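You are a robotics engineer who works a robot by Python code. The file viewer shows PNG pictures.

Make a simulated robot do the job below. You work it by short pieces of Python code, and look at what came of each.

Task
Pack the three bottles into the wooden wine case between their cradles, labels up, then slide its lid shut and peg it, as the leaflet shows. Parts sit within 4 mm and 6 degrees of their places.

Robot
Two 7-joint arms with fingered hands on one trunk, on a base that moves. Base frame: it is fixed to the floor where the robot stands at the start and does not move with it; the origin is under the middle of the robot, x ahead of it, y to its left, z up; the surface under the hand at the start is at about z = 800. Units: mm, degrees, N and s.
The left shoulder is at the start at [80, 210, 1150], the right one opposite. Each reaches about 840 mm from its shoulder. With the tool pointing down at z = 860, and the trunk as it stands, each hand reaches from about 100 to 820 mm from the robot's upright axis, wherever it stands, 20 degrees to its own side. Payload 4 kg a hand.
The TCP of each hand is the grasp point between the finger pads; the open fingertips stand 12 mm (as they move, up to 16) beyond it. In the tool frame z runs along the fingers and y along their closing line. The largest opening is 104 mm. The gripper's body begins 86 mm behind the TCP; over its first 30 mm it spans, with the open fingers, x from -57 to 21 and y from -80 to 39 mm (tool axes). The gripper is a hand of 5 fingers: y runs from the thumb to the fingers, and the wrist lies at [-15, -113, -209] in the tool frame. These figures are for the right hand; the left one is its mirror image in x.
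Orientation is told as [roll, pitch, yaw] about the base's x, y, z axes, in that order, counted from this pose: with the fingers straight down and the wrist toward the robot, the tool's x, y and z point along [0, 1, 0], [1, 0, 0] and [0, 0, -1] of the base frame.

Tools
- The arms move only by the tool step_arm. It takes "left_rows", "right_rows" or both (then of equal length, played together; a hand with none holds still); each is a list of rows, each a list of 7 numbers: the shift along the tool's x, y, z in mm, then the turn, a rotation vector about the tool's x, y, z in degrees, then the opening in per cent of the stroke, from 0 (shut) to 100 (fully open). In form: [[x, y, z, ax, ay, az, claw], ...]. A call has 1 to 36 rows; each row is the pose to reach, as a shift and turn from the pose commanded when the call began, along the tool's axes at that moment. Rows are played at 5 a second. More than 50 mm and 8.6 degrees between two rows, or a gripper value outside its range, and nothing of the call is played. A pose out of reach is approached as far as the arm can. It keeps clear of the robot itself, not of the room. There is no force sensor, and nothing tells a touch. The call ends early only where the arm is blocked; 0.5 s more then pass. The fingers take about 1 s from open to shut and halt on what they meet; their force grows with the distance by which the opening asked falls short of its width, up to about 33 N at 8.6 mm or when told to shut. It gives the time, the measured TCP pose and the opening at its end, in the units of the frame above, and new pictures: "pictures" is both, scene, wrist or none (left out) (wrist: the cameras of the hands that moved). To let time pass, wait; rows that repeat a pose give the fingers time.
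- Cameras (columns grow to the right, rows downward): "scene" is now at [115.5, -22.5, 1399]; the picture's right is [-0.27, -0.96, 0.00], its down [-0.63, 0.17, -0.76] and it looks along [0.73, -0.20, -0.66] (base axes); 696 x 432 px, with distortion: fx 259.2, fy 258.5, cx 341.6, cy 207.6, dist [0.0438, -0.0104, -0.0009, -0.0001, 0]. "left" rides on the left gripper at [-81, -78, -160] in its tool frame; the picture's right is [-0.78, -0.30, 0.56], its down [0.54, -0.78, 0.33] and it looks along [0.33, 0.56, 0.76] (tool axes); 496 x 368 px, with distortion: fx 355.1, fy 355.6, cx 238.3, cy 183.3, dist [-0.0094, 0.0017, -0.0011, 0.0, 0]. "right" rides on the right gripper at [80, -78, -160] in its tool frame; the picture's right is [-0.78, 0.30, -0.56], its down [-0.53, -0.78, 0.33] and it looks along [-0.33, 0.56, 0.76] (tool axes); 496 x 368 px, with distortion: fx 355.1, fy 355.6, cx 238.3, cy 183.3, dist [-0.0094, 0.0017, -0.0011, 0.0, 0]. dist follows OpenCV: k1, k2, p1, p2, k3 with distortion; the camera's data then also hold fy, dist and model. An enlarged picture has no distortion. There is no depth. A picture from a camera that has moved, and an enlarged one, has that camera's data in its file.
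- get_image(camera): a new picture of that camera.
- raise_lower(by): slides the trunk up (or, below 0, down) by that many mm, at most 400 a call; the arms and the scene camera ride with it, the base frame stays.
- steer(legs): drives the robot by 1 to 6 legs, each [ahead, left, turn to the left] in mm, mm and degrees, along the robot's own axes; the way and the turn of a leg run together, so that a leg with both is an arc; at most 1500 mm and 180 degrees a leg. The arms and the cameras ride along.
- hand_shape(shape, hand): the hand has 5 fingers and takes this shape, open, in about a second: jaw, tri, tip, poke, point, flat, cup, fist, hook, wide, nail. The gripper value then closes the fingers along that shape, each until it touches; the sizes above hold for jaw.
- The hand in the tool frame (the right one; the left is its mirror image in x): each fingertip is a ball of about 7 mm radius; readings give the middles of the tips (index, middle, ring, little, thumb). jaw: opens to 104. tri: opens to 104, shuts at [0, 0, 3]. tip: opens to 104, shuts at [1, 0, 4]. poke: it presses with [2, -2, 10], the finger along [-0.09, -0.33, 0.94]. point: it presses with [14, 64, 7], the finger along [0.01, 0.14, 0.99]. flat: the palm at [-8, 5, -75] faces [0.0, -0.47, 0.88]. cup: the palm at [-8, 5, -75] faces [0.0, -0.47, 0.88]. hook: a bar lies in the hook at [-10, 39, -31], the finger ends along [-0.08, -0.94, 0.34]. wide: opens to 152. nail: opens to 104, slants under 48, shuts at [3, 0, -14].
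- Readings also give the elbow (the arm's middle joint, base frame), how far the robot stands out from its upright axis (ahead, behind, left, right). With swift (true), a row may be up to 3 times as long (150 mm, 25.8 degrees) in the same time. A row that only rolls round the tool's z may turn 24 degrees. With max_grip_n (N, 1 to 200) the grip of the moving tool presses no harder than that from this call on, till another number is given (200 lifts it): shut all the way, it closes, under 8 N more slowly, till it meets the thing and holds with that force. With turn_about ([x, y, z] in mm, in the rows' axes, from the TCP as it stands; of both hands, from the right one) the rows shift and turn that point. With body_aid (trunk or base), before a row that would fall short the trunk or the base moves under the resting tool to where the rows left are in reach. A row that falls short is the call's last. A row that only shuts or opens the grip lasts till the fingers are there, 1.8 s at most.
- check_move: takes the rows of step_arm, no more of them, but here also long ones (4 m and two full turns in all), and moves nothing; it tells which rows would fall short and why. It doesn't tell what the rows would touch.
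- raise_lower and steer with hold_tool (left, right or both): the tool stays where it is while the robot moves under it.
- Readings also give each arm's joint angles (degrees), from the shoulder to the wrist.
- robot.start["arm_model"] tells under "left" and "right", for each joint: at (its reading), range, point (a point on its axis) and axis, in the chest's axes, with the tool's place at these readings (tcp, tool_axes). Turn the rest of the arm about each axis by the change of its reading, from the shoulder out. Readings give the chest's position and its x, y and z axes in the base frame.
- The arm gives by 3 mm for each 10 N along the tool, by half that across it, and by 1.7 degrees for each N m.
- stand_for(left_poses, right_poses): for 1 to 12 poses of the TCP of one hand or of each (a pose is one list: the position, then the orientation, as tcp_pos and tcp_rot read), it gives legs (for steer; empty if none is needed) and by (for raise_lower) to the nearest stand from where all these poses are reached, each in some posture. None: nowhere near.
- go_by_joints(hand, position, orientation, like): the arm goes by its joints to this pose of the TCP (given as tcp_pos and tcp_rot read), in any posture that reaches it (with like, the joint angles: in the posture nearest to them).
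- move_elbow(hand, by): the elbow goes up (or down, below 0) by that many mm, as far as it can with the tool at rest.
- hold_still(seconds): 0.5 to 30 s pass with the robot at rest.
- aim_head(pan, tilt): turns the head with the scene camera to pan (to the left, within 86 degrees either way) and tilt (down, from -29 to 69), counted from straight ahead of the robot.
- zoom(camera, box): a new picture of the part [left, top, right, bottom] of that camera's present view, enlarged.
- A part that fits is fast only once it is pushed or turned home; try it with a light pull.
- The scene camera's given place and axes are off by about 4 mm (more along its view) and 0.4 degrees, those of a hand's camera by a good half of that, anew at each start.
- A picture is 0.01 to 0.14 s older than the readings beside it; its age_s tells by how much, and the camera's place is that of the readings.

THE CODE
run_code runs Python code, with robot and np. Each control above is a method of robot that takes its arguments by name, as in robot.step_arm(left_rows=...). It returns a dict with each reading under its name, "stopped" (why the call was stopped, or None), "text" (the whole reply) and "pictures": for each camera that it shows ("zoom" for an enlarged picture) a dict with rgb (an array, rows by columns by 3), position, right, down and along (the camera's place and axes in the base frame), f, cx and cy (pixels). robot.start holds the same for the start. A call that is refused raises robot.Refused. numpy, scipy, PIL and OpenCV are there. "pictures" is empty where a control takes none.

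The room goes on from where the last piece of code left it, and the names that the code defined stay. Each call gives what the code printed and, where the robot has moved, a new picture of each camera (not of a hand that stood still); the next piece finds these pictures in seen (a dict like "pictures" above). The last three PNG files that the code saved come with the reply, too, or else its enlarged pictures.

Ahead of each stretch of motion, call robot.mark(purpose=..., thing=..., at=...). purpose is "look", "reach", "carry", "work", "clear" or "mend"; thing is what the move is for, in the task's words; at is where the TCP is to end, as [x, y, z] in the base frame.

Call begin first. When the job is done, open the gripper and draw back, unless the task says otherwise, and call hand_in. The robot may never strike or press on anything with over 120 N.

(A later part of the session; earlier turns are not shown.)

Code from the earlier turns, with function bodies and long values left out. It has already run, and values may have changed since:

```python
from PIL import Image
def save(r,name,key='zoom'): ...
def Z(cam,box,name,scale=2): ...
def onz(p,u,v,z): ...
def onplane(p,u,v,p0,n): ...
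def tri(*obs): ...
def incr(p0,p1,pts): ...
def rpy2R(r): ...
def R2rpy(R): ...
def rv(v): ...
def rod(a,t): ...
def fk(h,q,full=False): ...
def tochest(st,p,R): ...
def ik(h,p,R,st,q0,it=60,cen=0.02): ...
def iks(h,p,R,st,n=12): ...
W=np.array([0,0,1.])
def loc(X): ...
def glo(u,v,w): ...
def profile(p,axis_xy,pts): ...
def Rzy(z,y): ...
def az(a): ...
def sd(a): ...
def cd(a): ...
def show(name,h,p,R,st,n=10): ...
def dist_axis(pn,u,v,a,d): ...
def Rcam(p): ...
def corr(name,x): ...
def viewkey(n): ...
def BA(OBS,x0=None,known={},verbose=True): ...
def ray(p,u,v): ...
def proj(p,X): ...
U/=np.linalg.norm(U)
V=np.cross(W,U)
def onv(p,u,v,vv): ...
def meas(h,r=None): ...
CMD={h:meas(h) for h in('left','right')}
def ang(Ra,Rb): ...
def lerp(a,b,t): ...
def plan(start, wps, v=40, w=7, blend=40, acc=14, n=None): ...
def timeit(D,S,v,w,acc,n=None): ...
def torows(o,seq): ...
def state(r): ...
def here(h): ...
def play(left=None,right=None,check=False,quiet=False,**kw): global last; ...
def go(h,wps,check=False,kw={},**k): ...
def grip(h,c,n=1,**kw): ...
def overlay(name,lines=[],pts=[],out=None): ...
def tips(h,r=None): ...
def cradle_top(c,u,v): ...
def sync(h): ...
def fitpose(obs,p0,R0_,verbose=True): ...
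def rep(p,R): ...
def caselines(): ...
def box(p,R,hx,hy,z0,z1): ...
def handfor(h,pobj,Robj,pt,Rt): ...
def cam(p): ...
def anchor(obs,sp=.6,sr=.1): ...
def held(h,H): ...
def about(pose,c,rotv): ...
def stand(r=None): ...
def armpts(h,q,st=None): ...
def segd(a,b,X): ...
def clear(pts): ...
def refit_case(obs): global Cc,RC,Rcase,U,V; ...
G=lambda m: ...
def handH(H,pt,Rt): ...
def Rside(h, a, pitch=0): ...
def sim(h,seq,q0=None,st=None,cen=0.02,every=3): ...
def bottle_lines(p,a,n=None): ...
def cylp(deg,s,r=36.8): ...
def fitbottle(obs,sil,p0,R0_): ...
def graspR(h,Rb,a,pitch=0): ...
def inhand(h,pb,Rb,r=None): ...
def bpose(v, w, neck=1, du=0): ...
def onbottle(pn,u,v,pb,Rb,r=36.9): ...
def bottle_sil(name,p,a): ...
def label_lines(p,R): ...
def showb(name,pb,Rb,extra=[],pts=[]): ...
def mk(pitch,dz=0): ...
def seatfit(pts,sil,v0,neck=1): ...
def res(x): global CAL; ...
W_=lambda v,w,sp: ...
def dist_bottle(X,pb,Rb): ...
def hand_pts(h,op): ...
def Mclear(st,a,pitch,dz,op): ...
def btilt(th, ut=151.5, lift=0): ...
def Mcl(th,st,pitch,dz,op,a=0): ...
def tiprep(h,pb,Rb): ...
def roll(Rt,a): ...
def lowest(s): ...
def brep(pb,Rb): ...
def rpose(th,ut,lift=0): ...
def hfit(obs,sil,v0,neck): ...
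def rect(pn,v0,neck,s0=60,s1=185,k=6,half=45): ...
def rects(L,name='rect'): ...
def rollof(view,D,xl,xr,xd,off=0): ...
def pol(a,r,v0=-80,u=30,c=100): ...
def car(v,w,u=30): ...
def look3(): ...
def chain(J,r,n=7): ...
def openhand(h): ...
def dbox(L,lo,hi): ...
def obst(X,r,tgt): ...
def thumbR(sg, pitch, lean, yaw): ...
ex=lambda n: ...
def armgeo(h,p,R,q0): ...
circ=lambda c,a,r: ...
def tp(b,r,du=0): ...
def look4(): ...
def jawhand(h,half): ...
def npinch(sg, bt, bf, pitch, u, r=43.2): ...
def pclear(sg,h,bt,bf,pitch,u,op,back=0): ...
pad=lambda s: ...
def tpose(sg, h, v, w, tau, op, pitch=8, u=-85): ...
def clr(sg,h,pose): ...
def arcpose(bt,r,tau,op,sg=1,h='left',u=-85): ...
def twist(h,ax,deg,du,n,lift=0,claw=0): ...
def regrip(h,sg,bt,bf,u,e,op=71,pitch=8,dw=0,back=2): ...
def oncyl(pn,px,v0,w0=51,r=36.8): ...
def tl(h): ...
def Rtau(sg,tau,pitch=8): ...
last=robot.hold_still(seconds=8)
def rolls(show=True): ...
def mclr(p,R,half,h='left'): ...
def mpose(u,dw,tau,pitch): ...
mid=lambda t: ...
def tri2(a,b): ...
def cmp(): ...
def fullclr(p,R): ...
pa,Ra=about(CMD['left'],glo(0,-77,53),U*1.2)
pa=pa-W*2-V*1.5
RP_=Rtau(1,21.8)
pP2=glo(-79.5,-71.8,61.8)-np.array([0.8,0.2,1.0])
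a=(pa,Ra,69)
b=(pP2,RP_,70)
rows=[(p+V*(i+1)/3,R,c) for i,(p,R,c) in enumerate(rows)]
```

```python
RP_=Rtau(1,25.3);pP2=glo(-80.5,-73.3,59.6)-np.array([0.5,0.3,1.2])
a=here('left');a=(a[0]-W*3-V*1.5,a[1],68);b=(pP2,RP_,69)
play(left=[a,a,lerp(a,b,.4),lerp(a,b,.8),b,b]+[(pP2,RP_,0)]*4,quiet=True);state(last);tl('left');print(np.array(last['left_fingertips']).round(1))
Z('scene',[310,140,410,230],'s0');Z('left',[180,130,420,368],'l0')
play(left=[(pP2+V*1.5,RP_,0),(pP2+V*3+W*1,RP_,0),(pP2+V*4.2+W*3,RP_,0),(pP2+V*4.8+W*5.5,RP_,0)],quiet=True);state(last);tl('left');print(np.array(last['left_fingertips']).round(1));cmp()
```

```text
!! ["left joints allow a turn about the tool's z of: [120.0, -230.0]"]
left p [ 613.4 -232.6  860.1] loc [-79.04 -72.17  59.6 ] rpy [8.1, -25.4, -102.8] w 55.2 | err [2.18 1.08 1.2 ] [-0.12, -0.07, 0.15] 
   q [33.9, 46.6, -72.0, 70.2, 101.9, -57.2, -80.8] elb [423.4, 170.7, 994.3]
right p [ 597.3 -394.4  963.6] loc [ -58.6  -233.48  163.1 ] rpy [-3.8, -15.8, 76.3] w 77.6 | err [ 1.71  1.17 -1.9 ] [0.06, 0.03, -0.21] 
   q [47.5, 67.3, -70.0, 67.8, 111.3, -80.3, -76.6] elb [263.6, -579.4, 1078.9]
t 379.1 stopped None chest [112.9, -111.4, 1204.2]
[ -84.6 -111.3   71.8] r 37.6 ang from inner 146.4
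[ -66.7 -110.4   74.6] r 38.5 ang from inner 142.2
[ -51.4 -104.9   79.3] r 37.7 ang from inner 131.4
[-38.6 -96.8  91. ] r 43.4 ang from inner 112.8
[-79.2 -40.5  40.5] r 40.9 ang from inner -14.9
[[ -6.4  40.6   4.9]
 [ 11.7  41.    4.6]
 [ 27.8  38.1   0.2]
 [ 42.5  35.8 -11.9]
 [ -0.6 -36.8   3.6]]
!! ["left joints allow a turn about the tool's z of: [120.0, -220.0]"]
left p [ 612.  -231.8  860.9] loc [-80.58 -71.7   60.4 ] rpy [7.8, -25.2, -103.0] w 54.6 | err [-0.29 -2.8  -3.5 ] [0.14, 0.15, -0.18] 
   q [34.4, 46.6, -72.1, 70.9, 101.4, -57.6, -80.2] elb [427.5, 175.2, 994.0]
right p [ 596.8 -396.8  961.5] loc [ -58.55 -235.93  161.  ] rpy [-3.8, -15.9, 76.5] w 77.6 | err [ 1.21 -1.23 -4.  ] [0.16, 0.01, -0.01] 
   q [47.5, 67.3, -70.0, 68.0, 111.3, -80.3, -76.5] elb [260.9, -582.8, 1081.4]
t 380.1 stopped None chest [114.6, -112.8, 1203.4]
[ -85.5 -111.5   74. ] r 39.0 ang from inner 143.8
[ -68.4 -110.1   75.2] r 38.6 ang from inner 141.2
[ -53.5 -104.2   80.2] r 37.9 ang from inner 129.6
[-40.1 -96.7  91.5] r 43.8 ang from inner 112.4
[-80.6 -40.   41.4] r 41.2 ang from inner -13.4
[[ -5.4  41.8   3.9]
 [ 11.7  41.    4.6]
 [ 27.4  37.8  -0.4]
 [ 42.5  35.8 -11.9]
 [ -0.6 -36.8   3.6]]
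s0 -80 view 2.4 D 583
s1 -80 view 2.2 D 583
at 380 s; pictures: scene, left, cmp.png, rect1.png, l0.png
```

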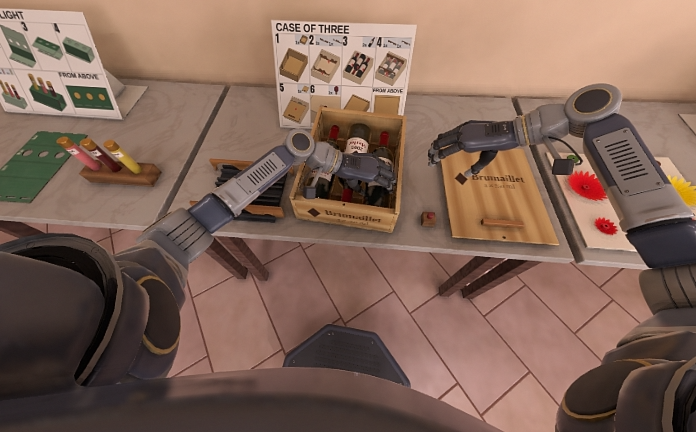

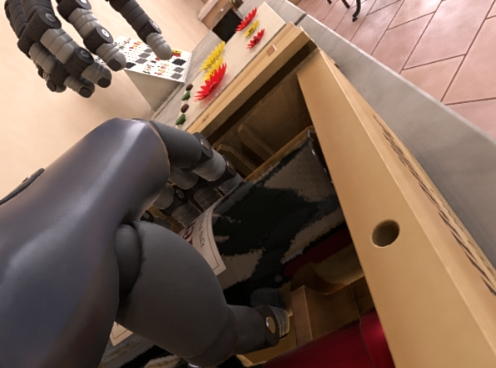

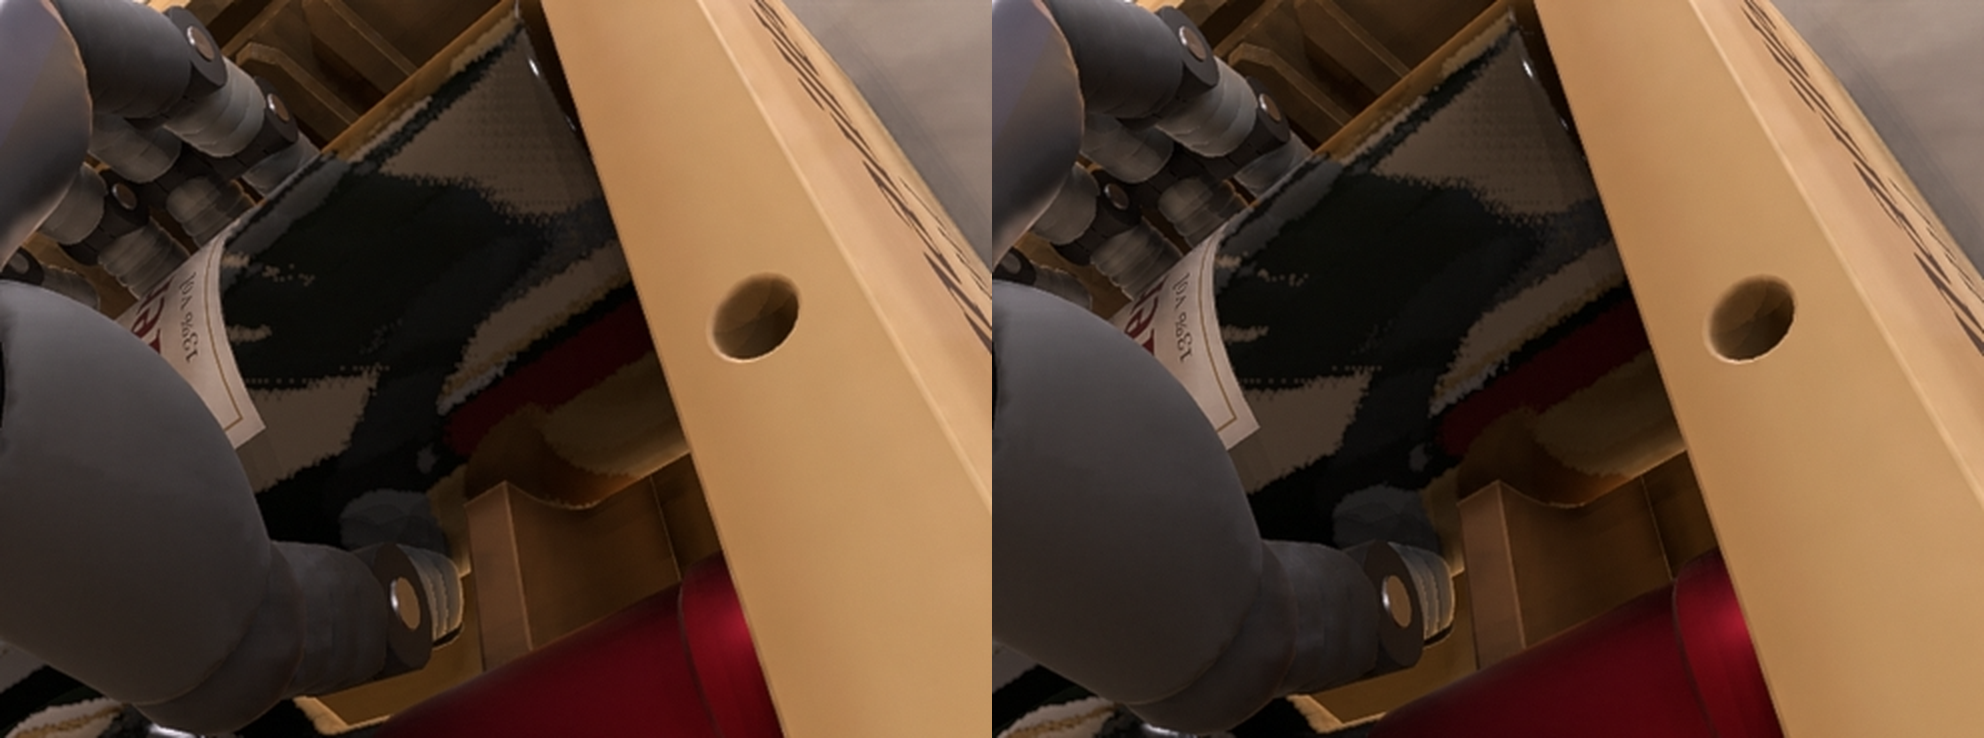

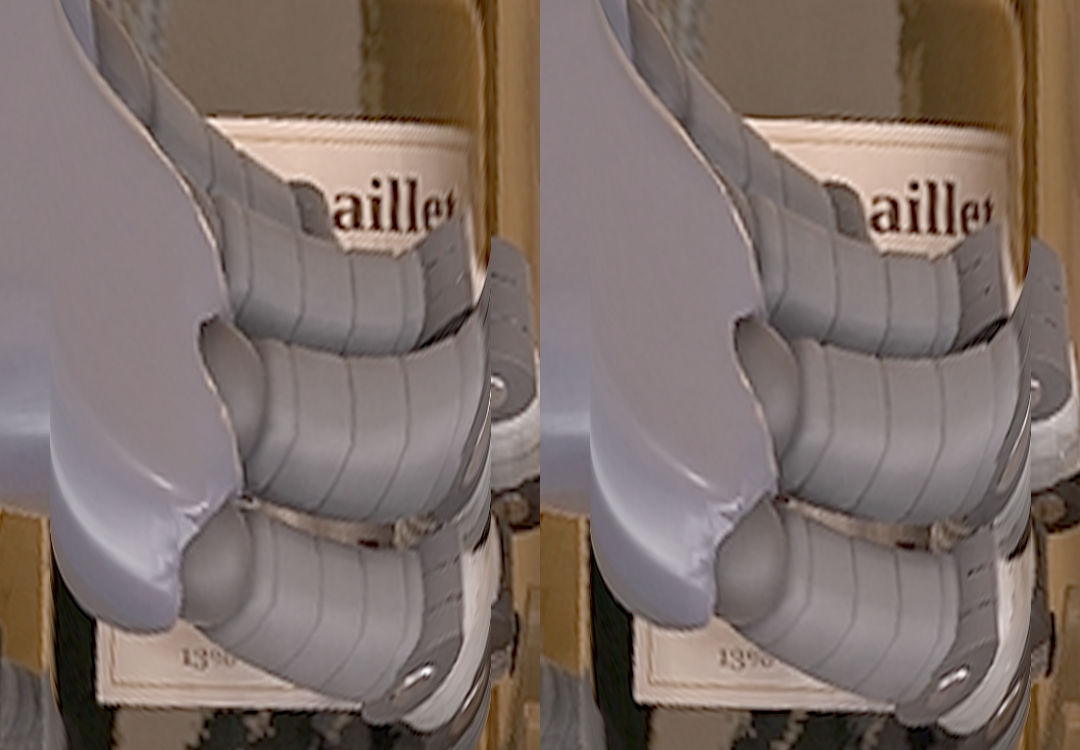

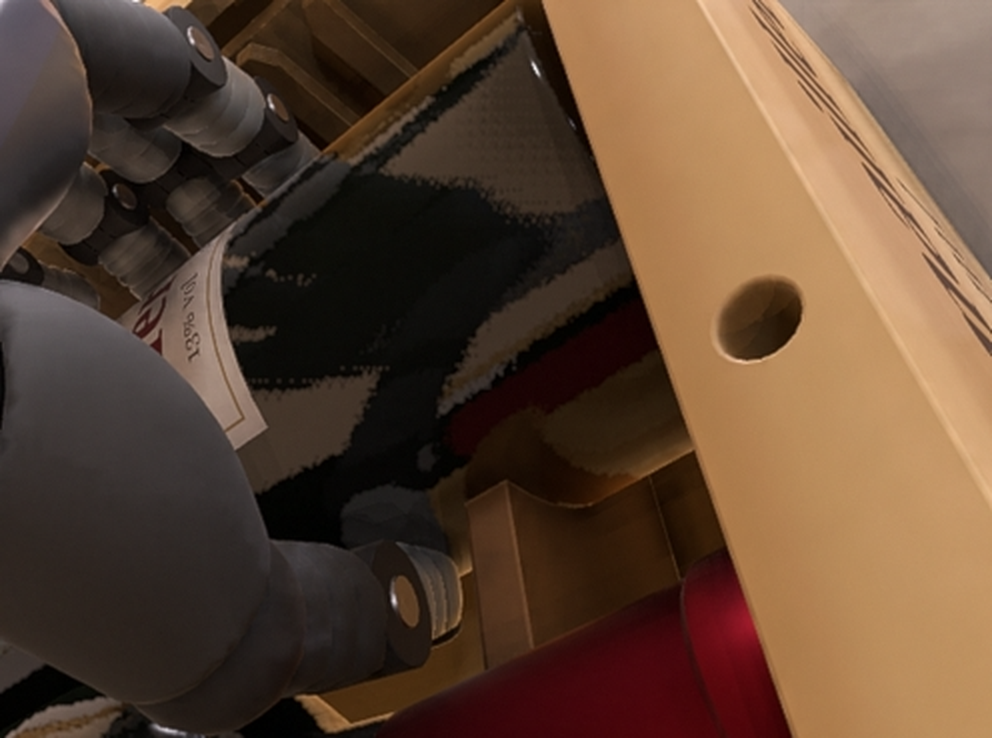

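```python
pa,Ra=CMD['left']
play(left=[(pa+W*2.5+V*.3,Ra,0),(pa+W*5+V*.5,Ra,0)],quiet=True);state(last);tl('left');print(np.array(last['left_fingertips']).round(1));cmp()
```

```text
!! ["left joints allow a turn about the tool's z of: [120.0, -220.0]"]
left p [ 611.9 -230.   865.1] loc [-81.08 -69.97  64.6 ] rpy [7.7, -25.0, -103.0] w 53.8 | err [-0.51 -1.49 -4.3 ] [0.35, 0.2, -0.22] 
   q [34.7, 47.0, -72.1, 71.7, 101.1, -57.9, -79.1] elb [426.2, 173.6, 995.1]
right p [ 598.2 -395.2  962.3] loc [ -57.54 -234.06  161.8 ] rpy [-3.8, -15.9, 76.5] w 77.6 | err [ 2.61  0.37 -3.2 ] [0.16, 0.01, -0.01] 
   q [47.6, 67.3, -70.0, 68.1, 111.3, -80.3, -76.4] elb [260.9, -582.8, 1081.4]
t 380.9 stopped None chest [114.8, -112.3, 1203.5]
[ -86.7 -109.1   76.7] r 38.8 ang from inner 138.6
[ -67.9 -107.4   78.9] r 39.1 ang from inner 134.5
[ -54.7 -101.4   83.3] r 38.8 ang from inner 123.6
[-40.6 -95.1  95.6] r 47.1 ang from inner 108.7
[-81.1 -38.2  45.7] r 42.2 ang from inner -7.2
[[ -6.3  40.6   4.8]
 [ 12.7  39.9   4.6]
 [ 26.7  36.4  -0.1]
 [ 42.5  35.8 -11.9]
 [ -0.6 -36.8   3.6]]
s0 -80 view 2.2 D 583
s1 -80 view 2.3 D 583
at 381 s; pictures: scene, left, cmp.png, rect1.png, l0.png
```

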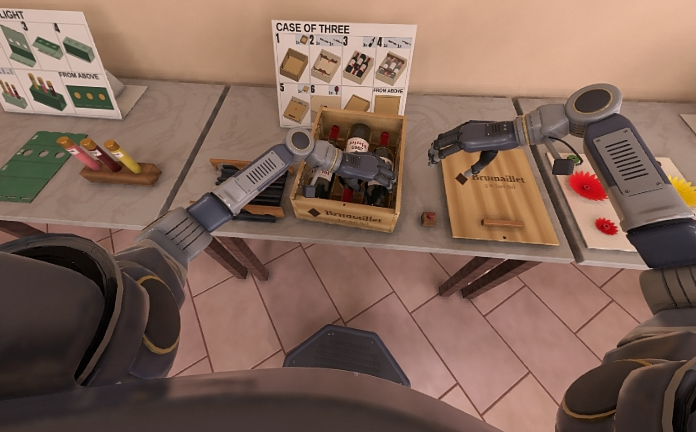

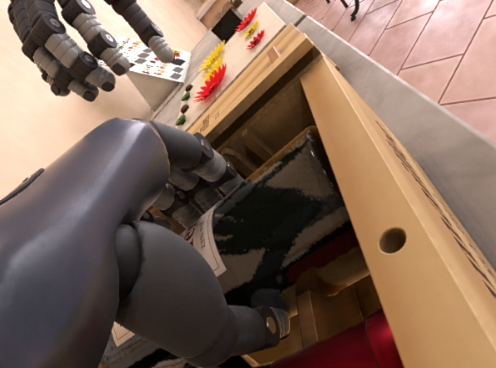

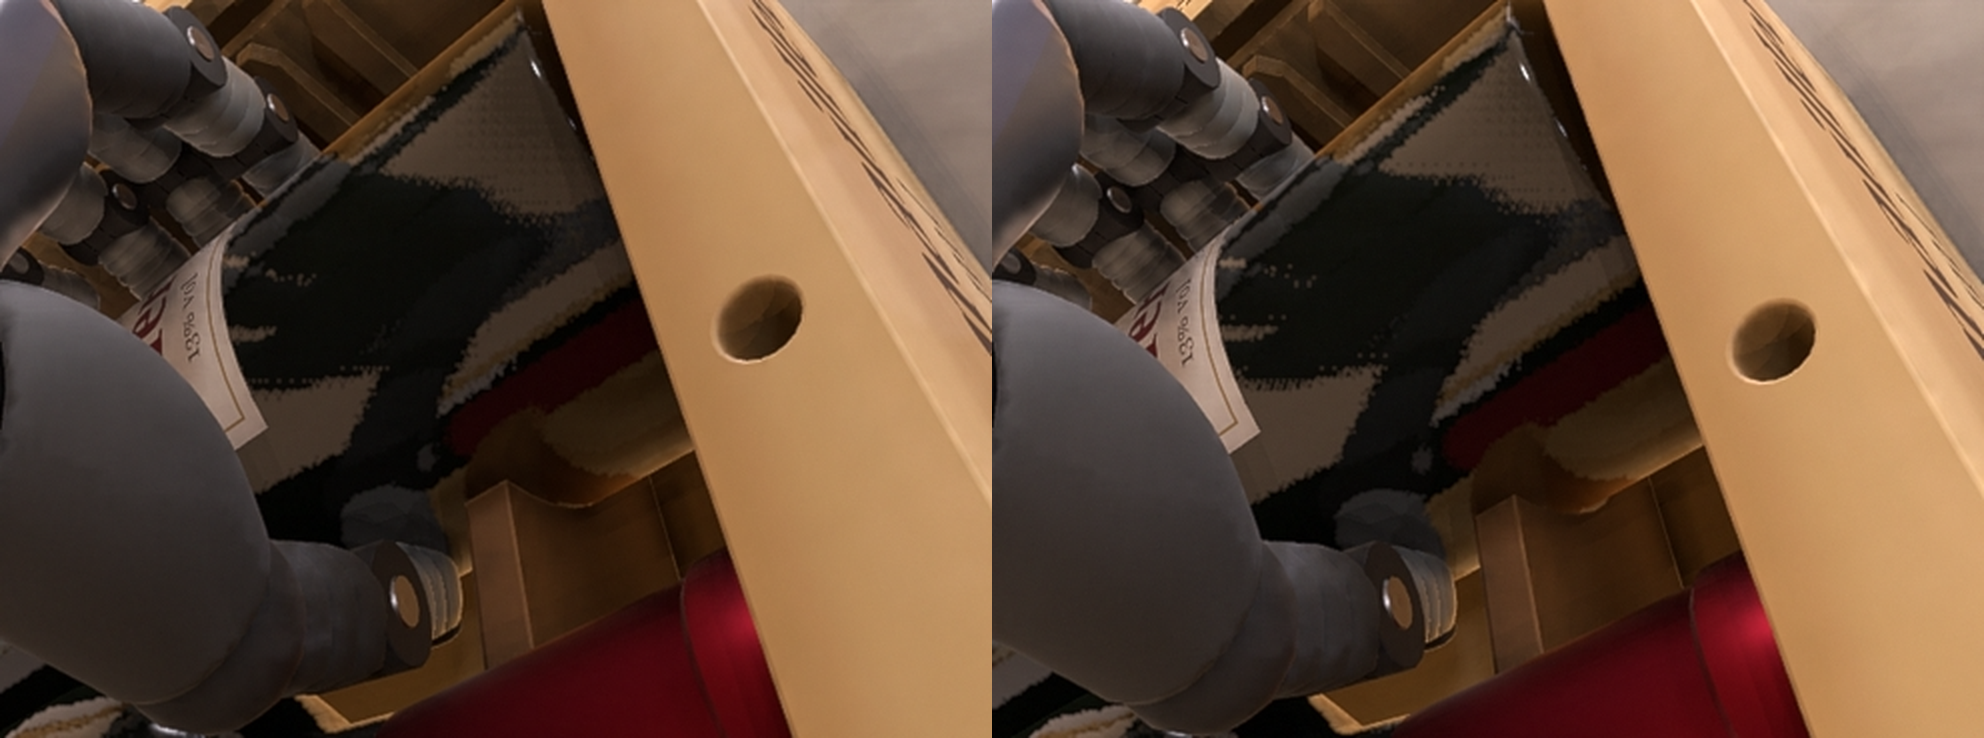

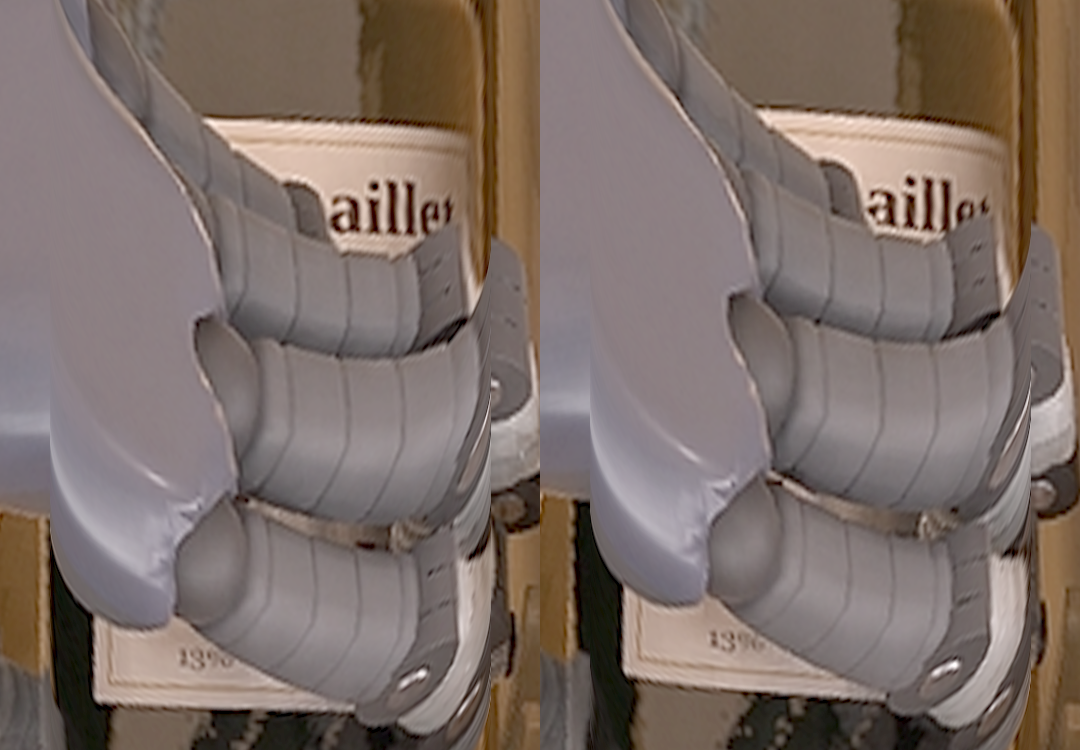

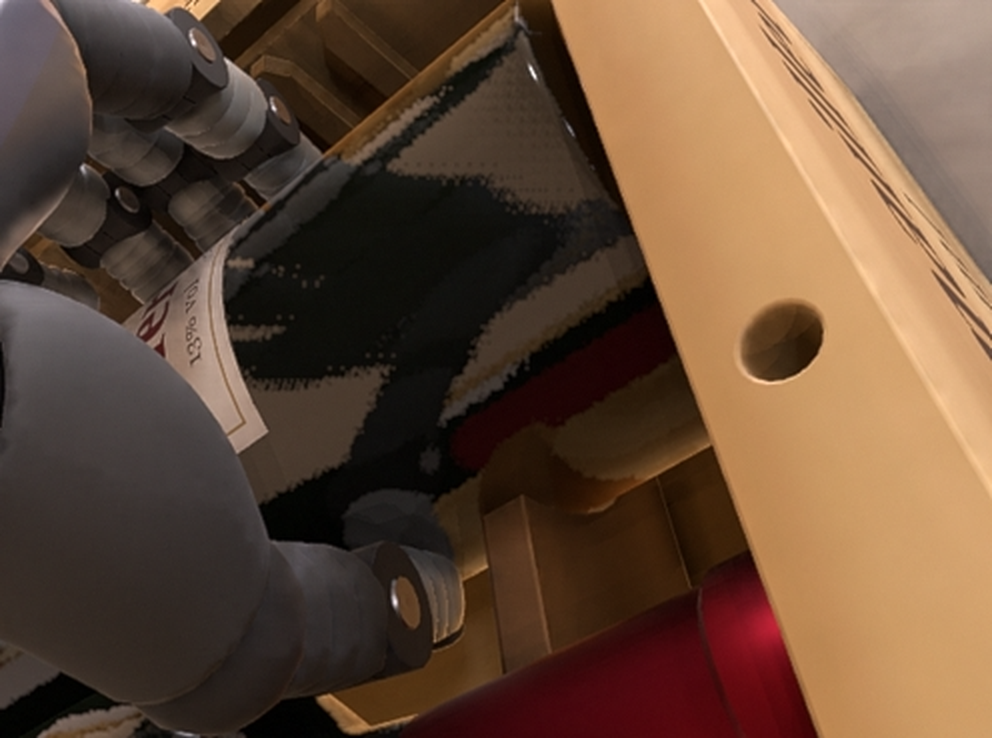

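```python
rows=twist('left',glo(0,-74,58.8),-9,1.2,6,lift=1.5);rows=[(p-V*2.5*min(1,(i+1)/4),R,c) for i,(p,R,c) in enumerate(rows)]
play(left=rows,quiet=True);state(last);tl('left');print(np.array(last['left_fingertips']).round(1));cmp()
```

```text
!! ["left joints allow a turn about the tool's z of: [110.0, -230.0]"]
left p [ 613.  -230.7  866.6] loc [-79.85 -70.41  66.1 ] rpy [7.7, -34.0, -102.9] w 53.4 | err [-0.36 -0.96 -3.3 ] [0.35, 0.18, -0.16] 
   q [35.1, 42.7, -68.2, 67.1, 109.5, -60.2, -89.8] elb [411.6, 170.0, 978.7]
right p [ 598.1 -395.3  962.1] loc [ -57.62 -234.18  161.6 ] rpy [-3.8, -15.9, 76.5] w 77.6 | err [ 2.51  0.27 -3.4 ] [0.16, 0.01, -0.01] 
   q [47.6, 67.2, -70.1, 68.0, 111.2, -80.3, -76.5] elb [260.9, -582.8, 1081.4]
t 382.5 stopped None chest [114.0, -112.1, 1203.8]
[ -86.  -105.    84.3] r 41.7 ang from inner 126.9
[ -67.8 -103.7   86.3] r 42.5 ang from inner 123.9
[-53.1 -98.5  89.5] r 42.7 ang from inner 115.6
[-39.3 -90.3 100.6] r 50.7 ang from inner 101.7
[-79.8 -40.6  42.6] r 40.3 ang from inner -12.1
[[ -6.7  38.9   3.4]
 [ 11.7  38.9   3.5]
 [ 27.   36.4  -0.1]
 [ 42.5  35.8 -11.9]
 [ -0.3 -37.9   2.8]]
s0 -80 view 2.3 D 583
s1 -80 view 2.3 D 583
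at 382 s; pictures: scene, left, cmp.png, rect1.png, l0.png
```

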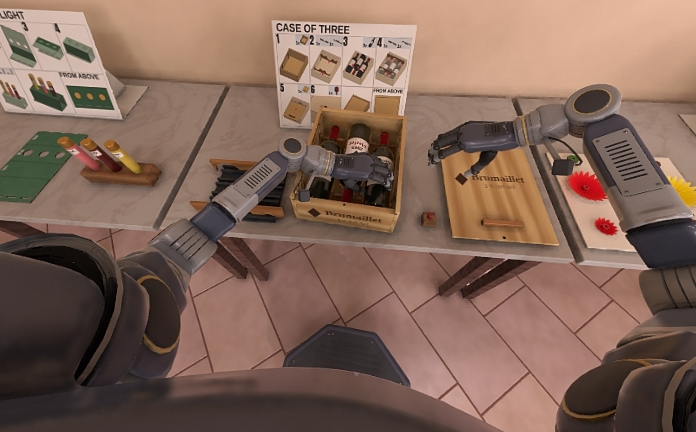

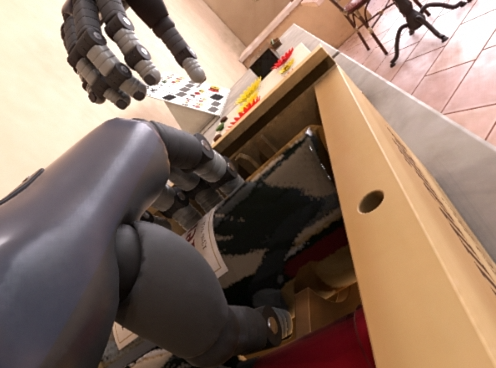

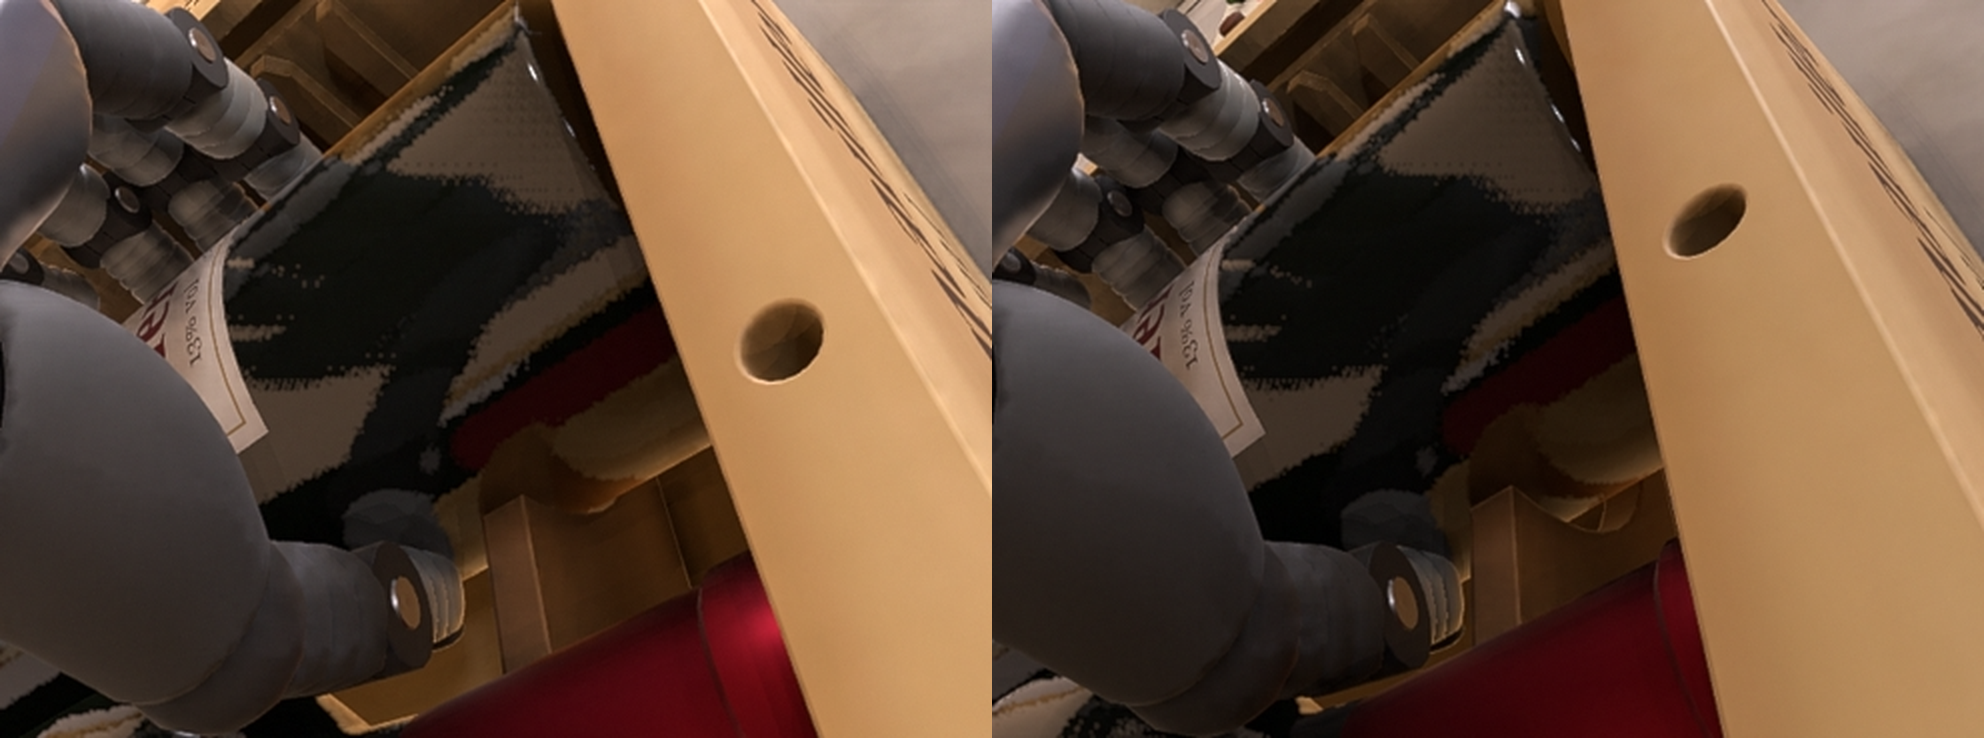

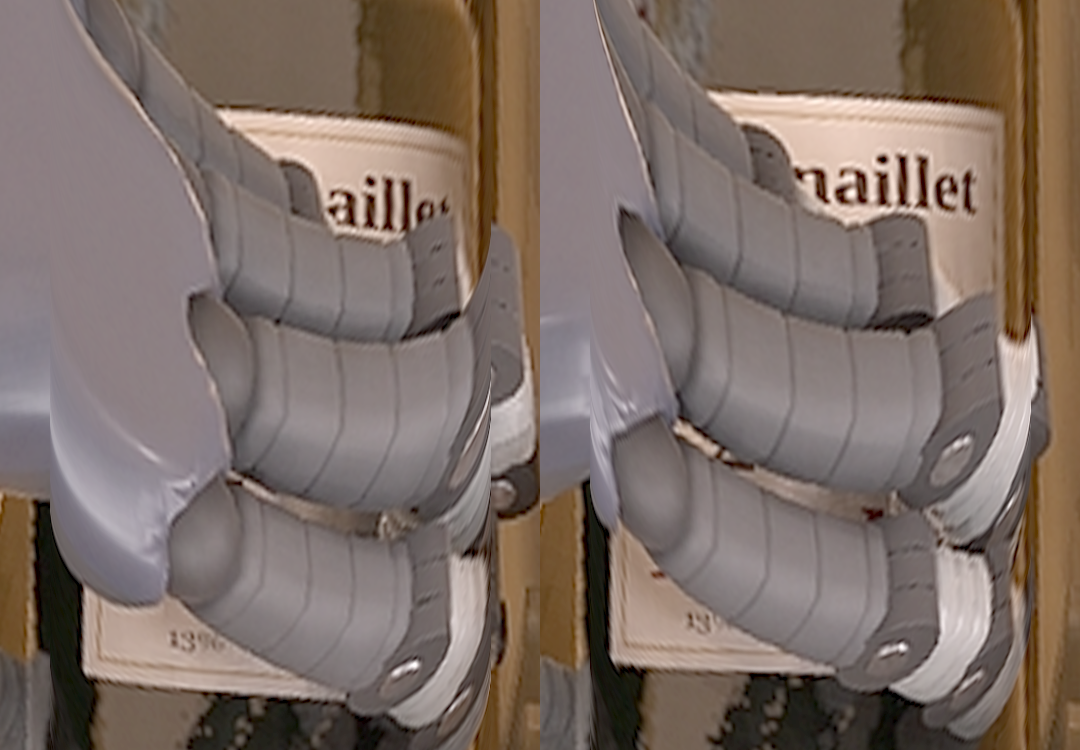

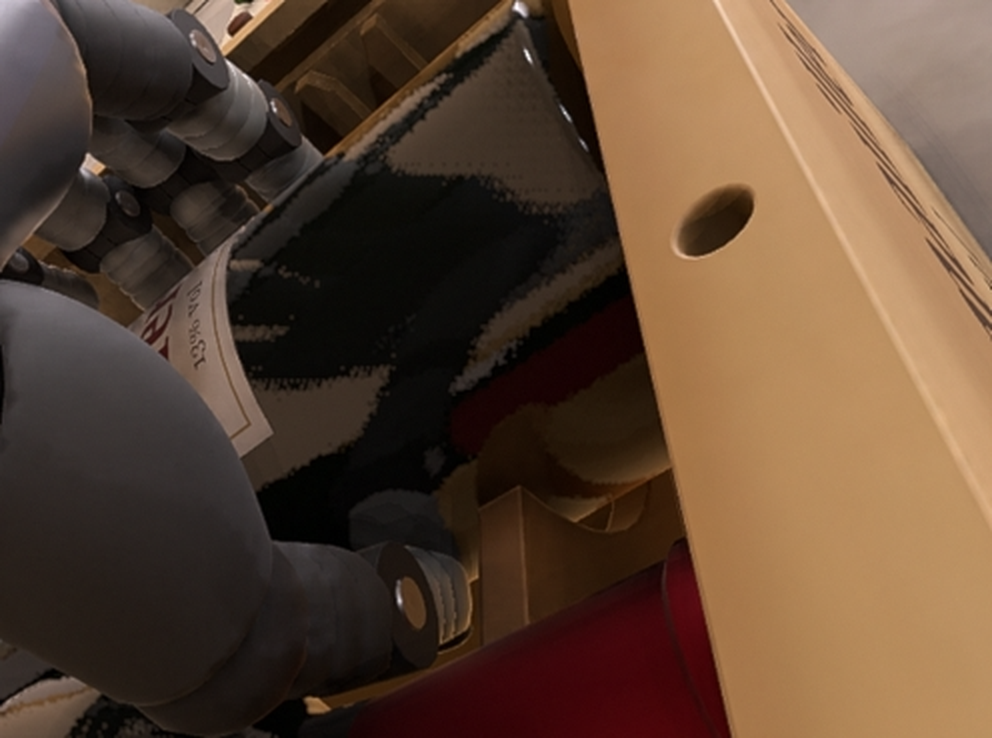

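```python
rolls()
r=robot.get_image(camera='left'); Image.fromarray(r['pictures']['left']['rgb']).resize((992,736)).save('l.png')
Z('scene',[290,110,430,230],'s1')
```

```text
t 382.5 L,M,R (roll,y,area) [(-52.6, 319.8, 2880), (-9.1, 301.3, 43586), (2.0, 307.2, 13689)]
at 382 s; pictures: rect1.png, l.png, s1.png
```

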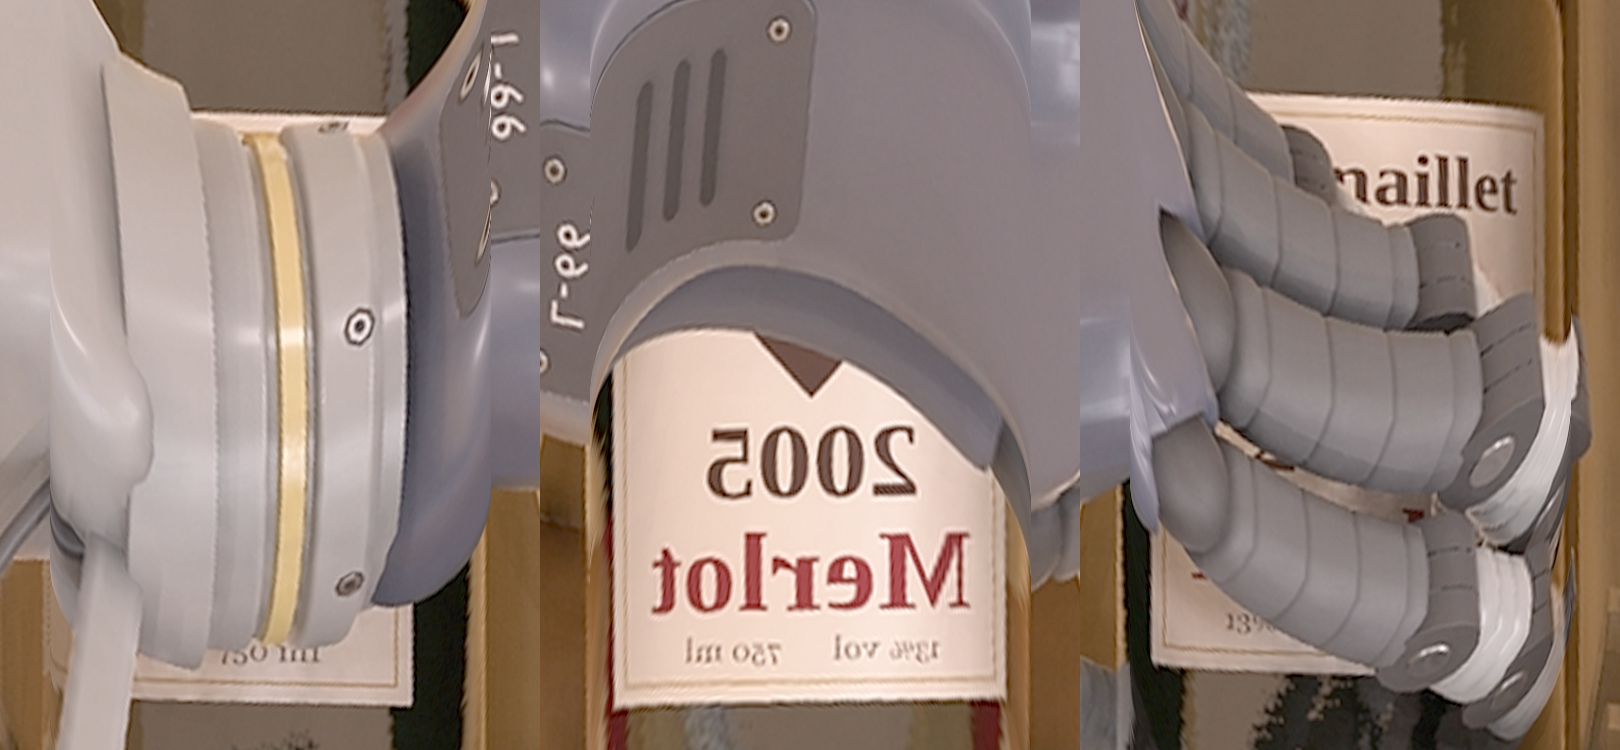

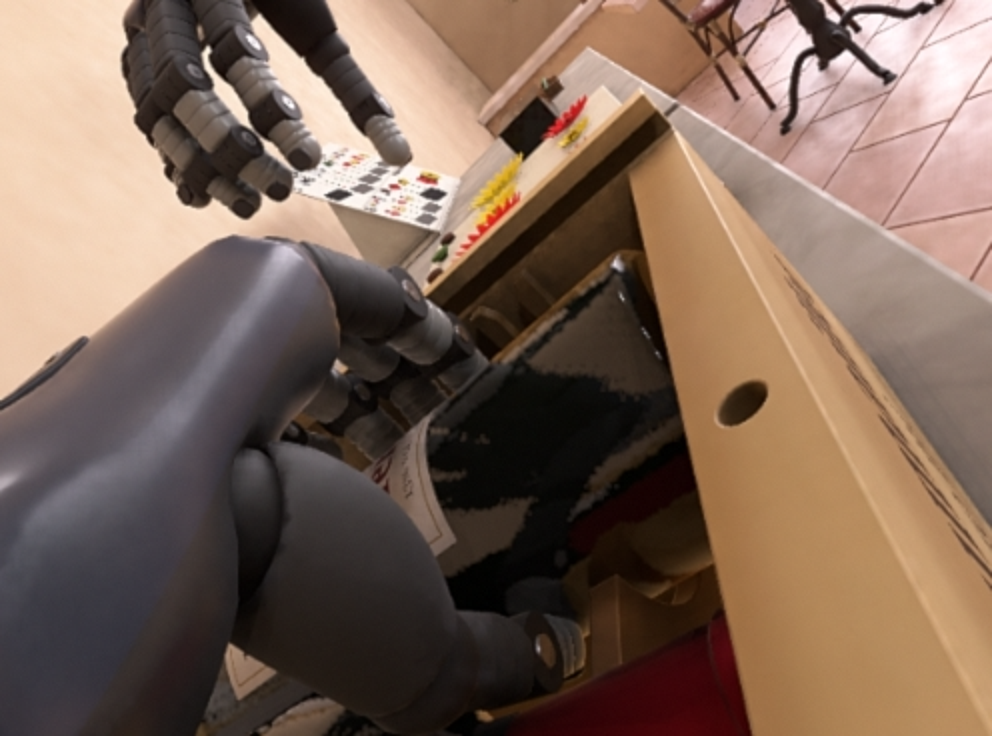

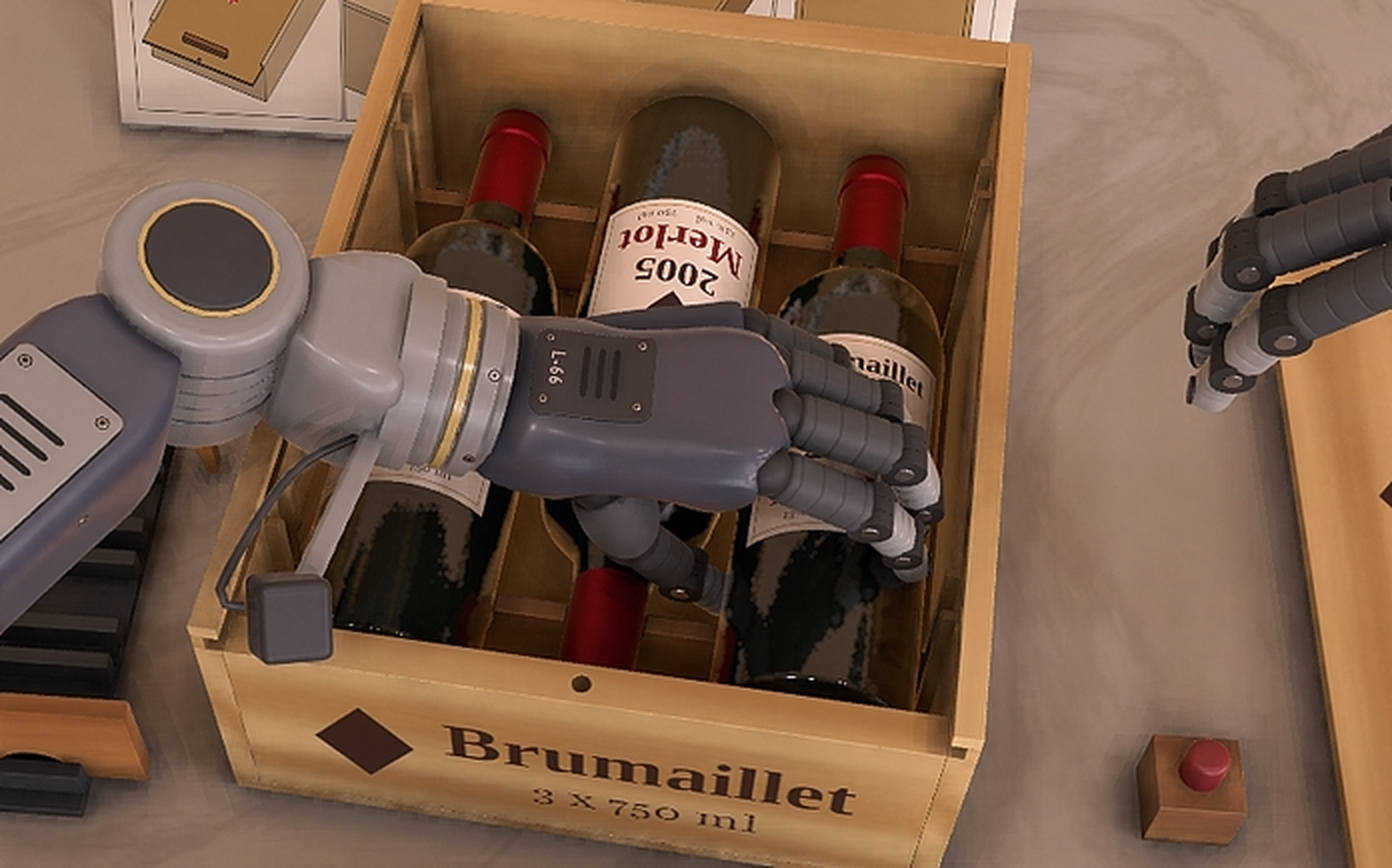

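```python
p,R=meas('left');print(loc(p),fullclr(p,R))
pe,Re=about(CMD['left'],glo(0,-74,58.8),U*-1.5)
off=p-CMD['left'][0]
for dz in (0,2,3,4,5,6):
    print(dz,fullclr(pe+off-W*dz-V*1,Re))
Z('scene',[310,140,410,230],'s0');Z('left',[180,130,420,368],'l0')
```

```text
[-79.85 -70.41  66.1 ] {'M': [2.6, 31.8, 89.4], 'L': 28, 'front': 27, 'side': 10}
0 {'M': [2.3, 29.7, 86.7], 'L': 24, 'front': 22, 'side': 8}
2 {'M': [1.2, 27.9, 85.2], 'L': 22, 'front': 20, 'side': 6}
3 {'M': [0.7, 27.0, 84.5], 'L': 21, 'front': 19, 'side': 5}
4 {'M': [0.2, 26.1, 83.8], 'L': 20, 'front': 18, 'side': 4}
5 {'M': [-0.4, 25.1, 83.1], 'L': 19, 'front': 17, 'side': 3}
6 {'M': [-1.0, 24.2, 82.4], 'L': 18, 'front': 16, 'side': 3}
at 382 s; pictures: s0.png, l0.png
```

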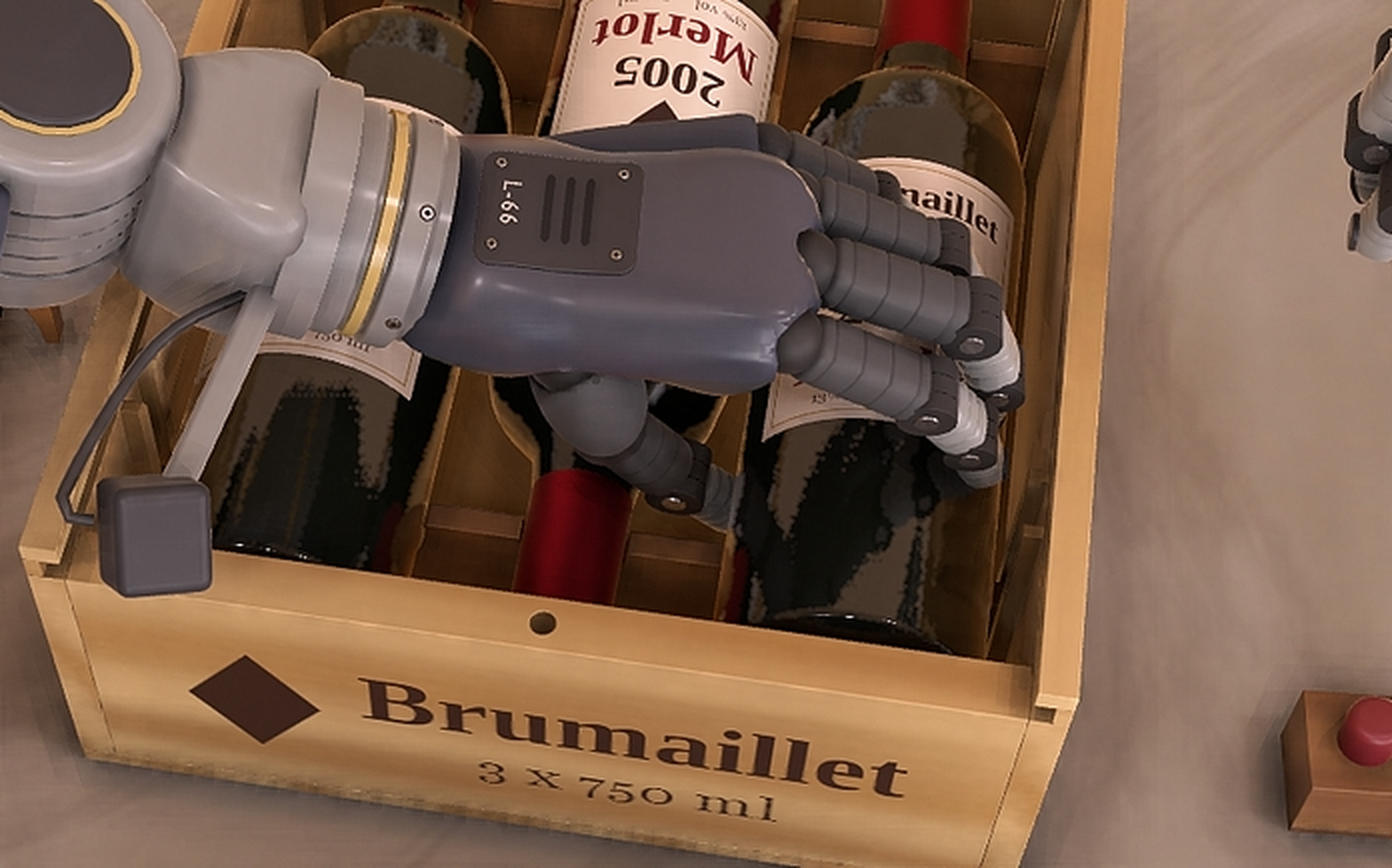

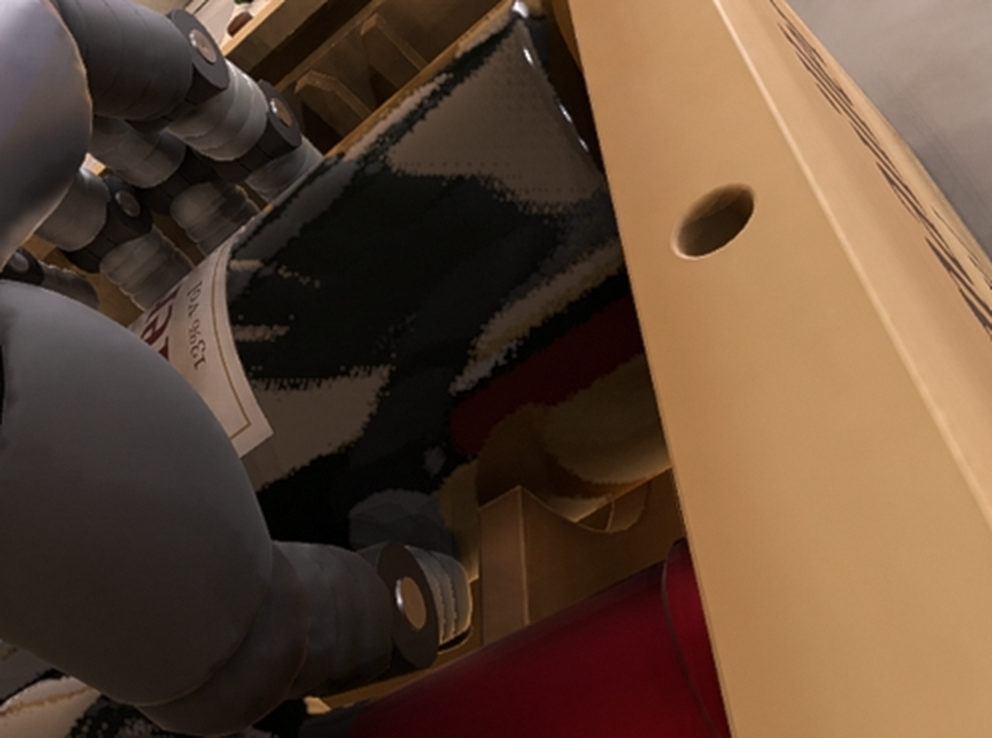

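```python
p0,Ra=CMD['left']
rows=[]
for t in (0.35,0.75,1.0):
    pp,RR=about((p0,Ra),glo(0,-74,58.8),U*-1.0*min(1,t*1.4))
    rows.append((pp-W*6*t-V*1.0*t,RR,0))
robot.mark(purpose='carry',thing='right bottle, label up',at=[float(x) for x in rows[-1][0]])
play(left=rows)
p,R=meas('left');print(fullclr(p,R),'tau',np.degrees(np.arcsin(R[2,1])))
cmp()
```

```text
!! ["left joints allow a turn about the tool's z of: [110.0, -230.0]"]
left p [ 613.1 -230.9  862.6] loc [-79.71 -70.58  62.1 ] rpy [8.2, -35.1, -103.1] w 51.5 | err [-0.07 -0.36 -1.22] [0.16, -0.2, -0.08] 
   q [34.8, 41.8, -67.5, 66.0, 110.3, -60.7, -91.8] elb [408.7, 166.2, 976.1]
right p [ 597.8 -396.1  962.7] loc [ -57.73 -235.02  162.2 ] rpy [-3.9, -15.9, 76.3] w 77.6 | err [ 2.21 -0.53 -2.8 ] [0.13, -0.09, -0.24] 
   q [47.6, 67.2, -70.1, 67.9, 111.2, -80.3, -76.6] elb [260.9, -582.8, 1081.4]
t 383.2 stopped None chest [113.9, -112.7, 1205.2]
{'M': [0.1, 27.0, 84.8], 'L': 22, 'front': 20, 'side': 7} tau 35.1
s0 -80 view 2.3 D 583
s1 -80 view 2.2 D 584
at 384 s; pictures: scene, left, cmp.png, rect1.png, l0.png
```

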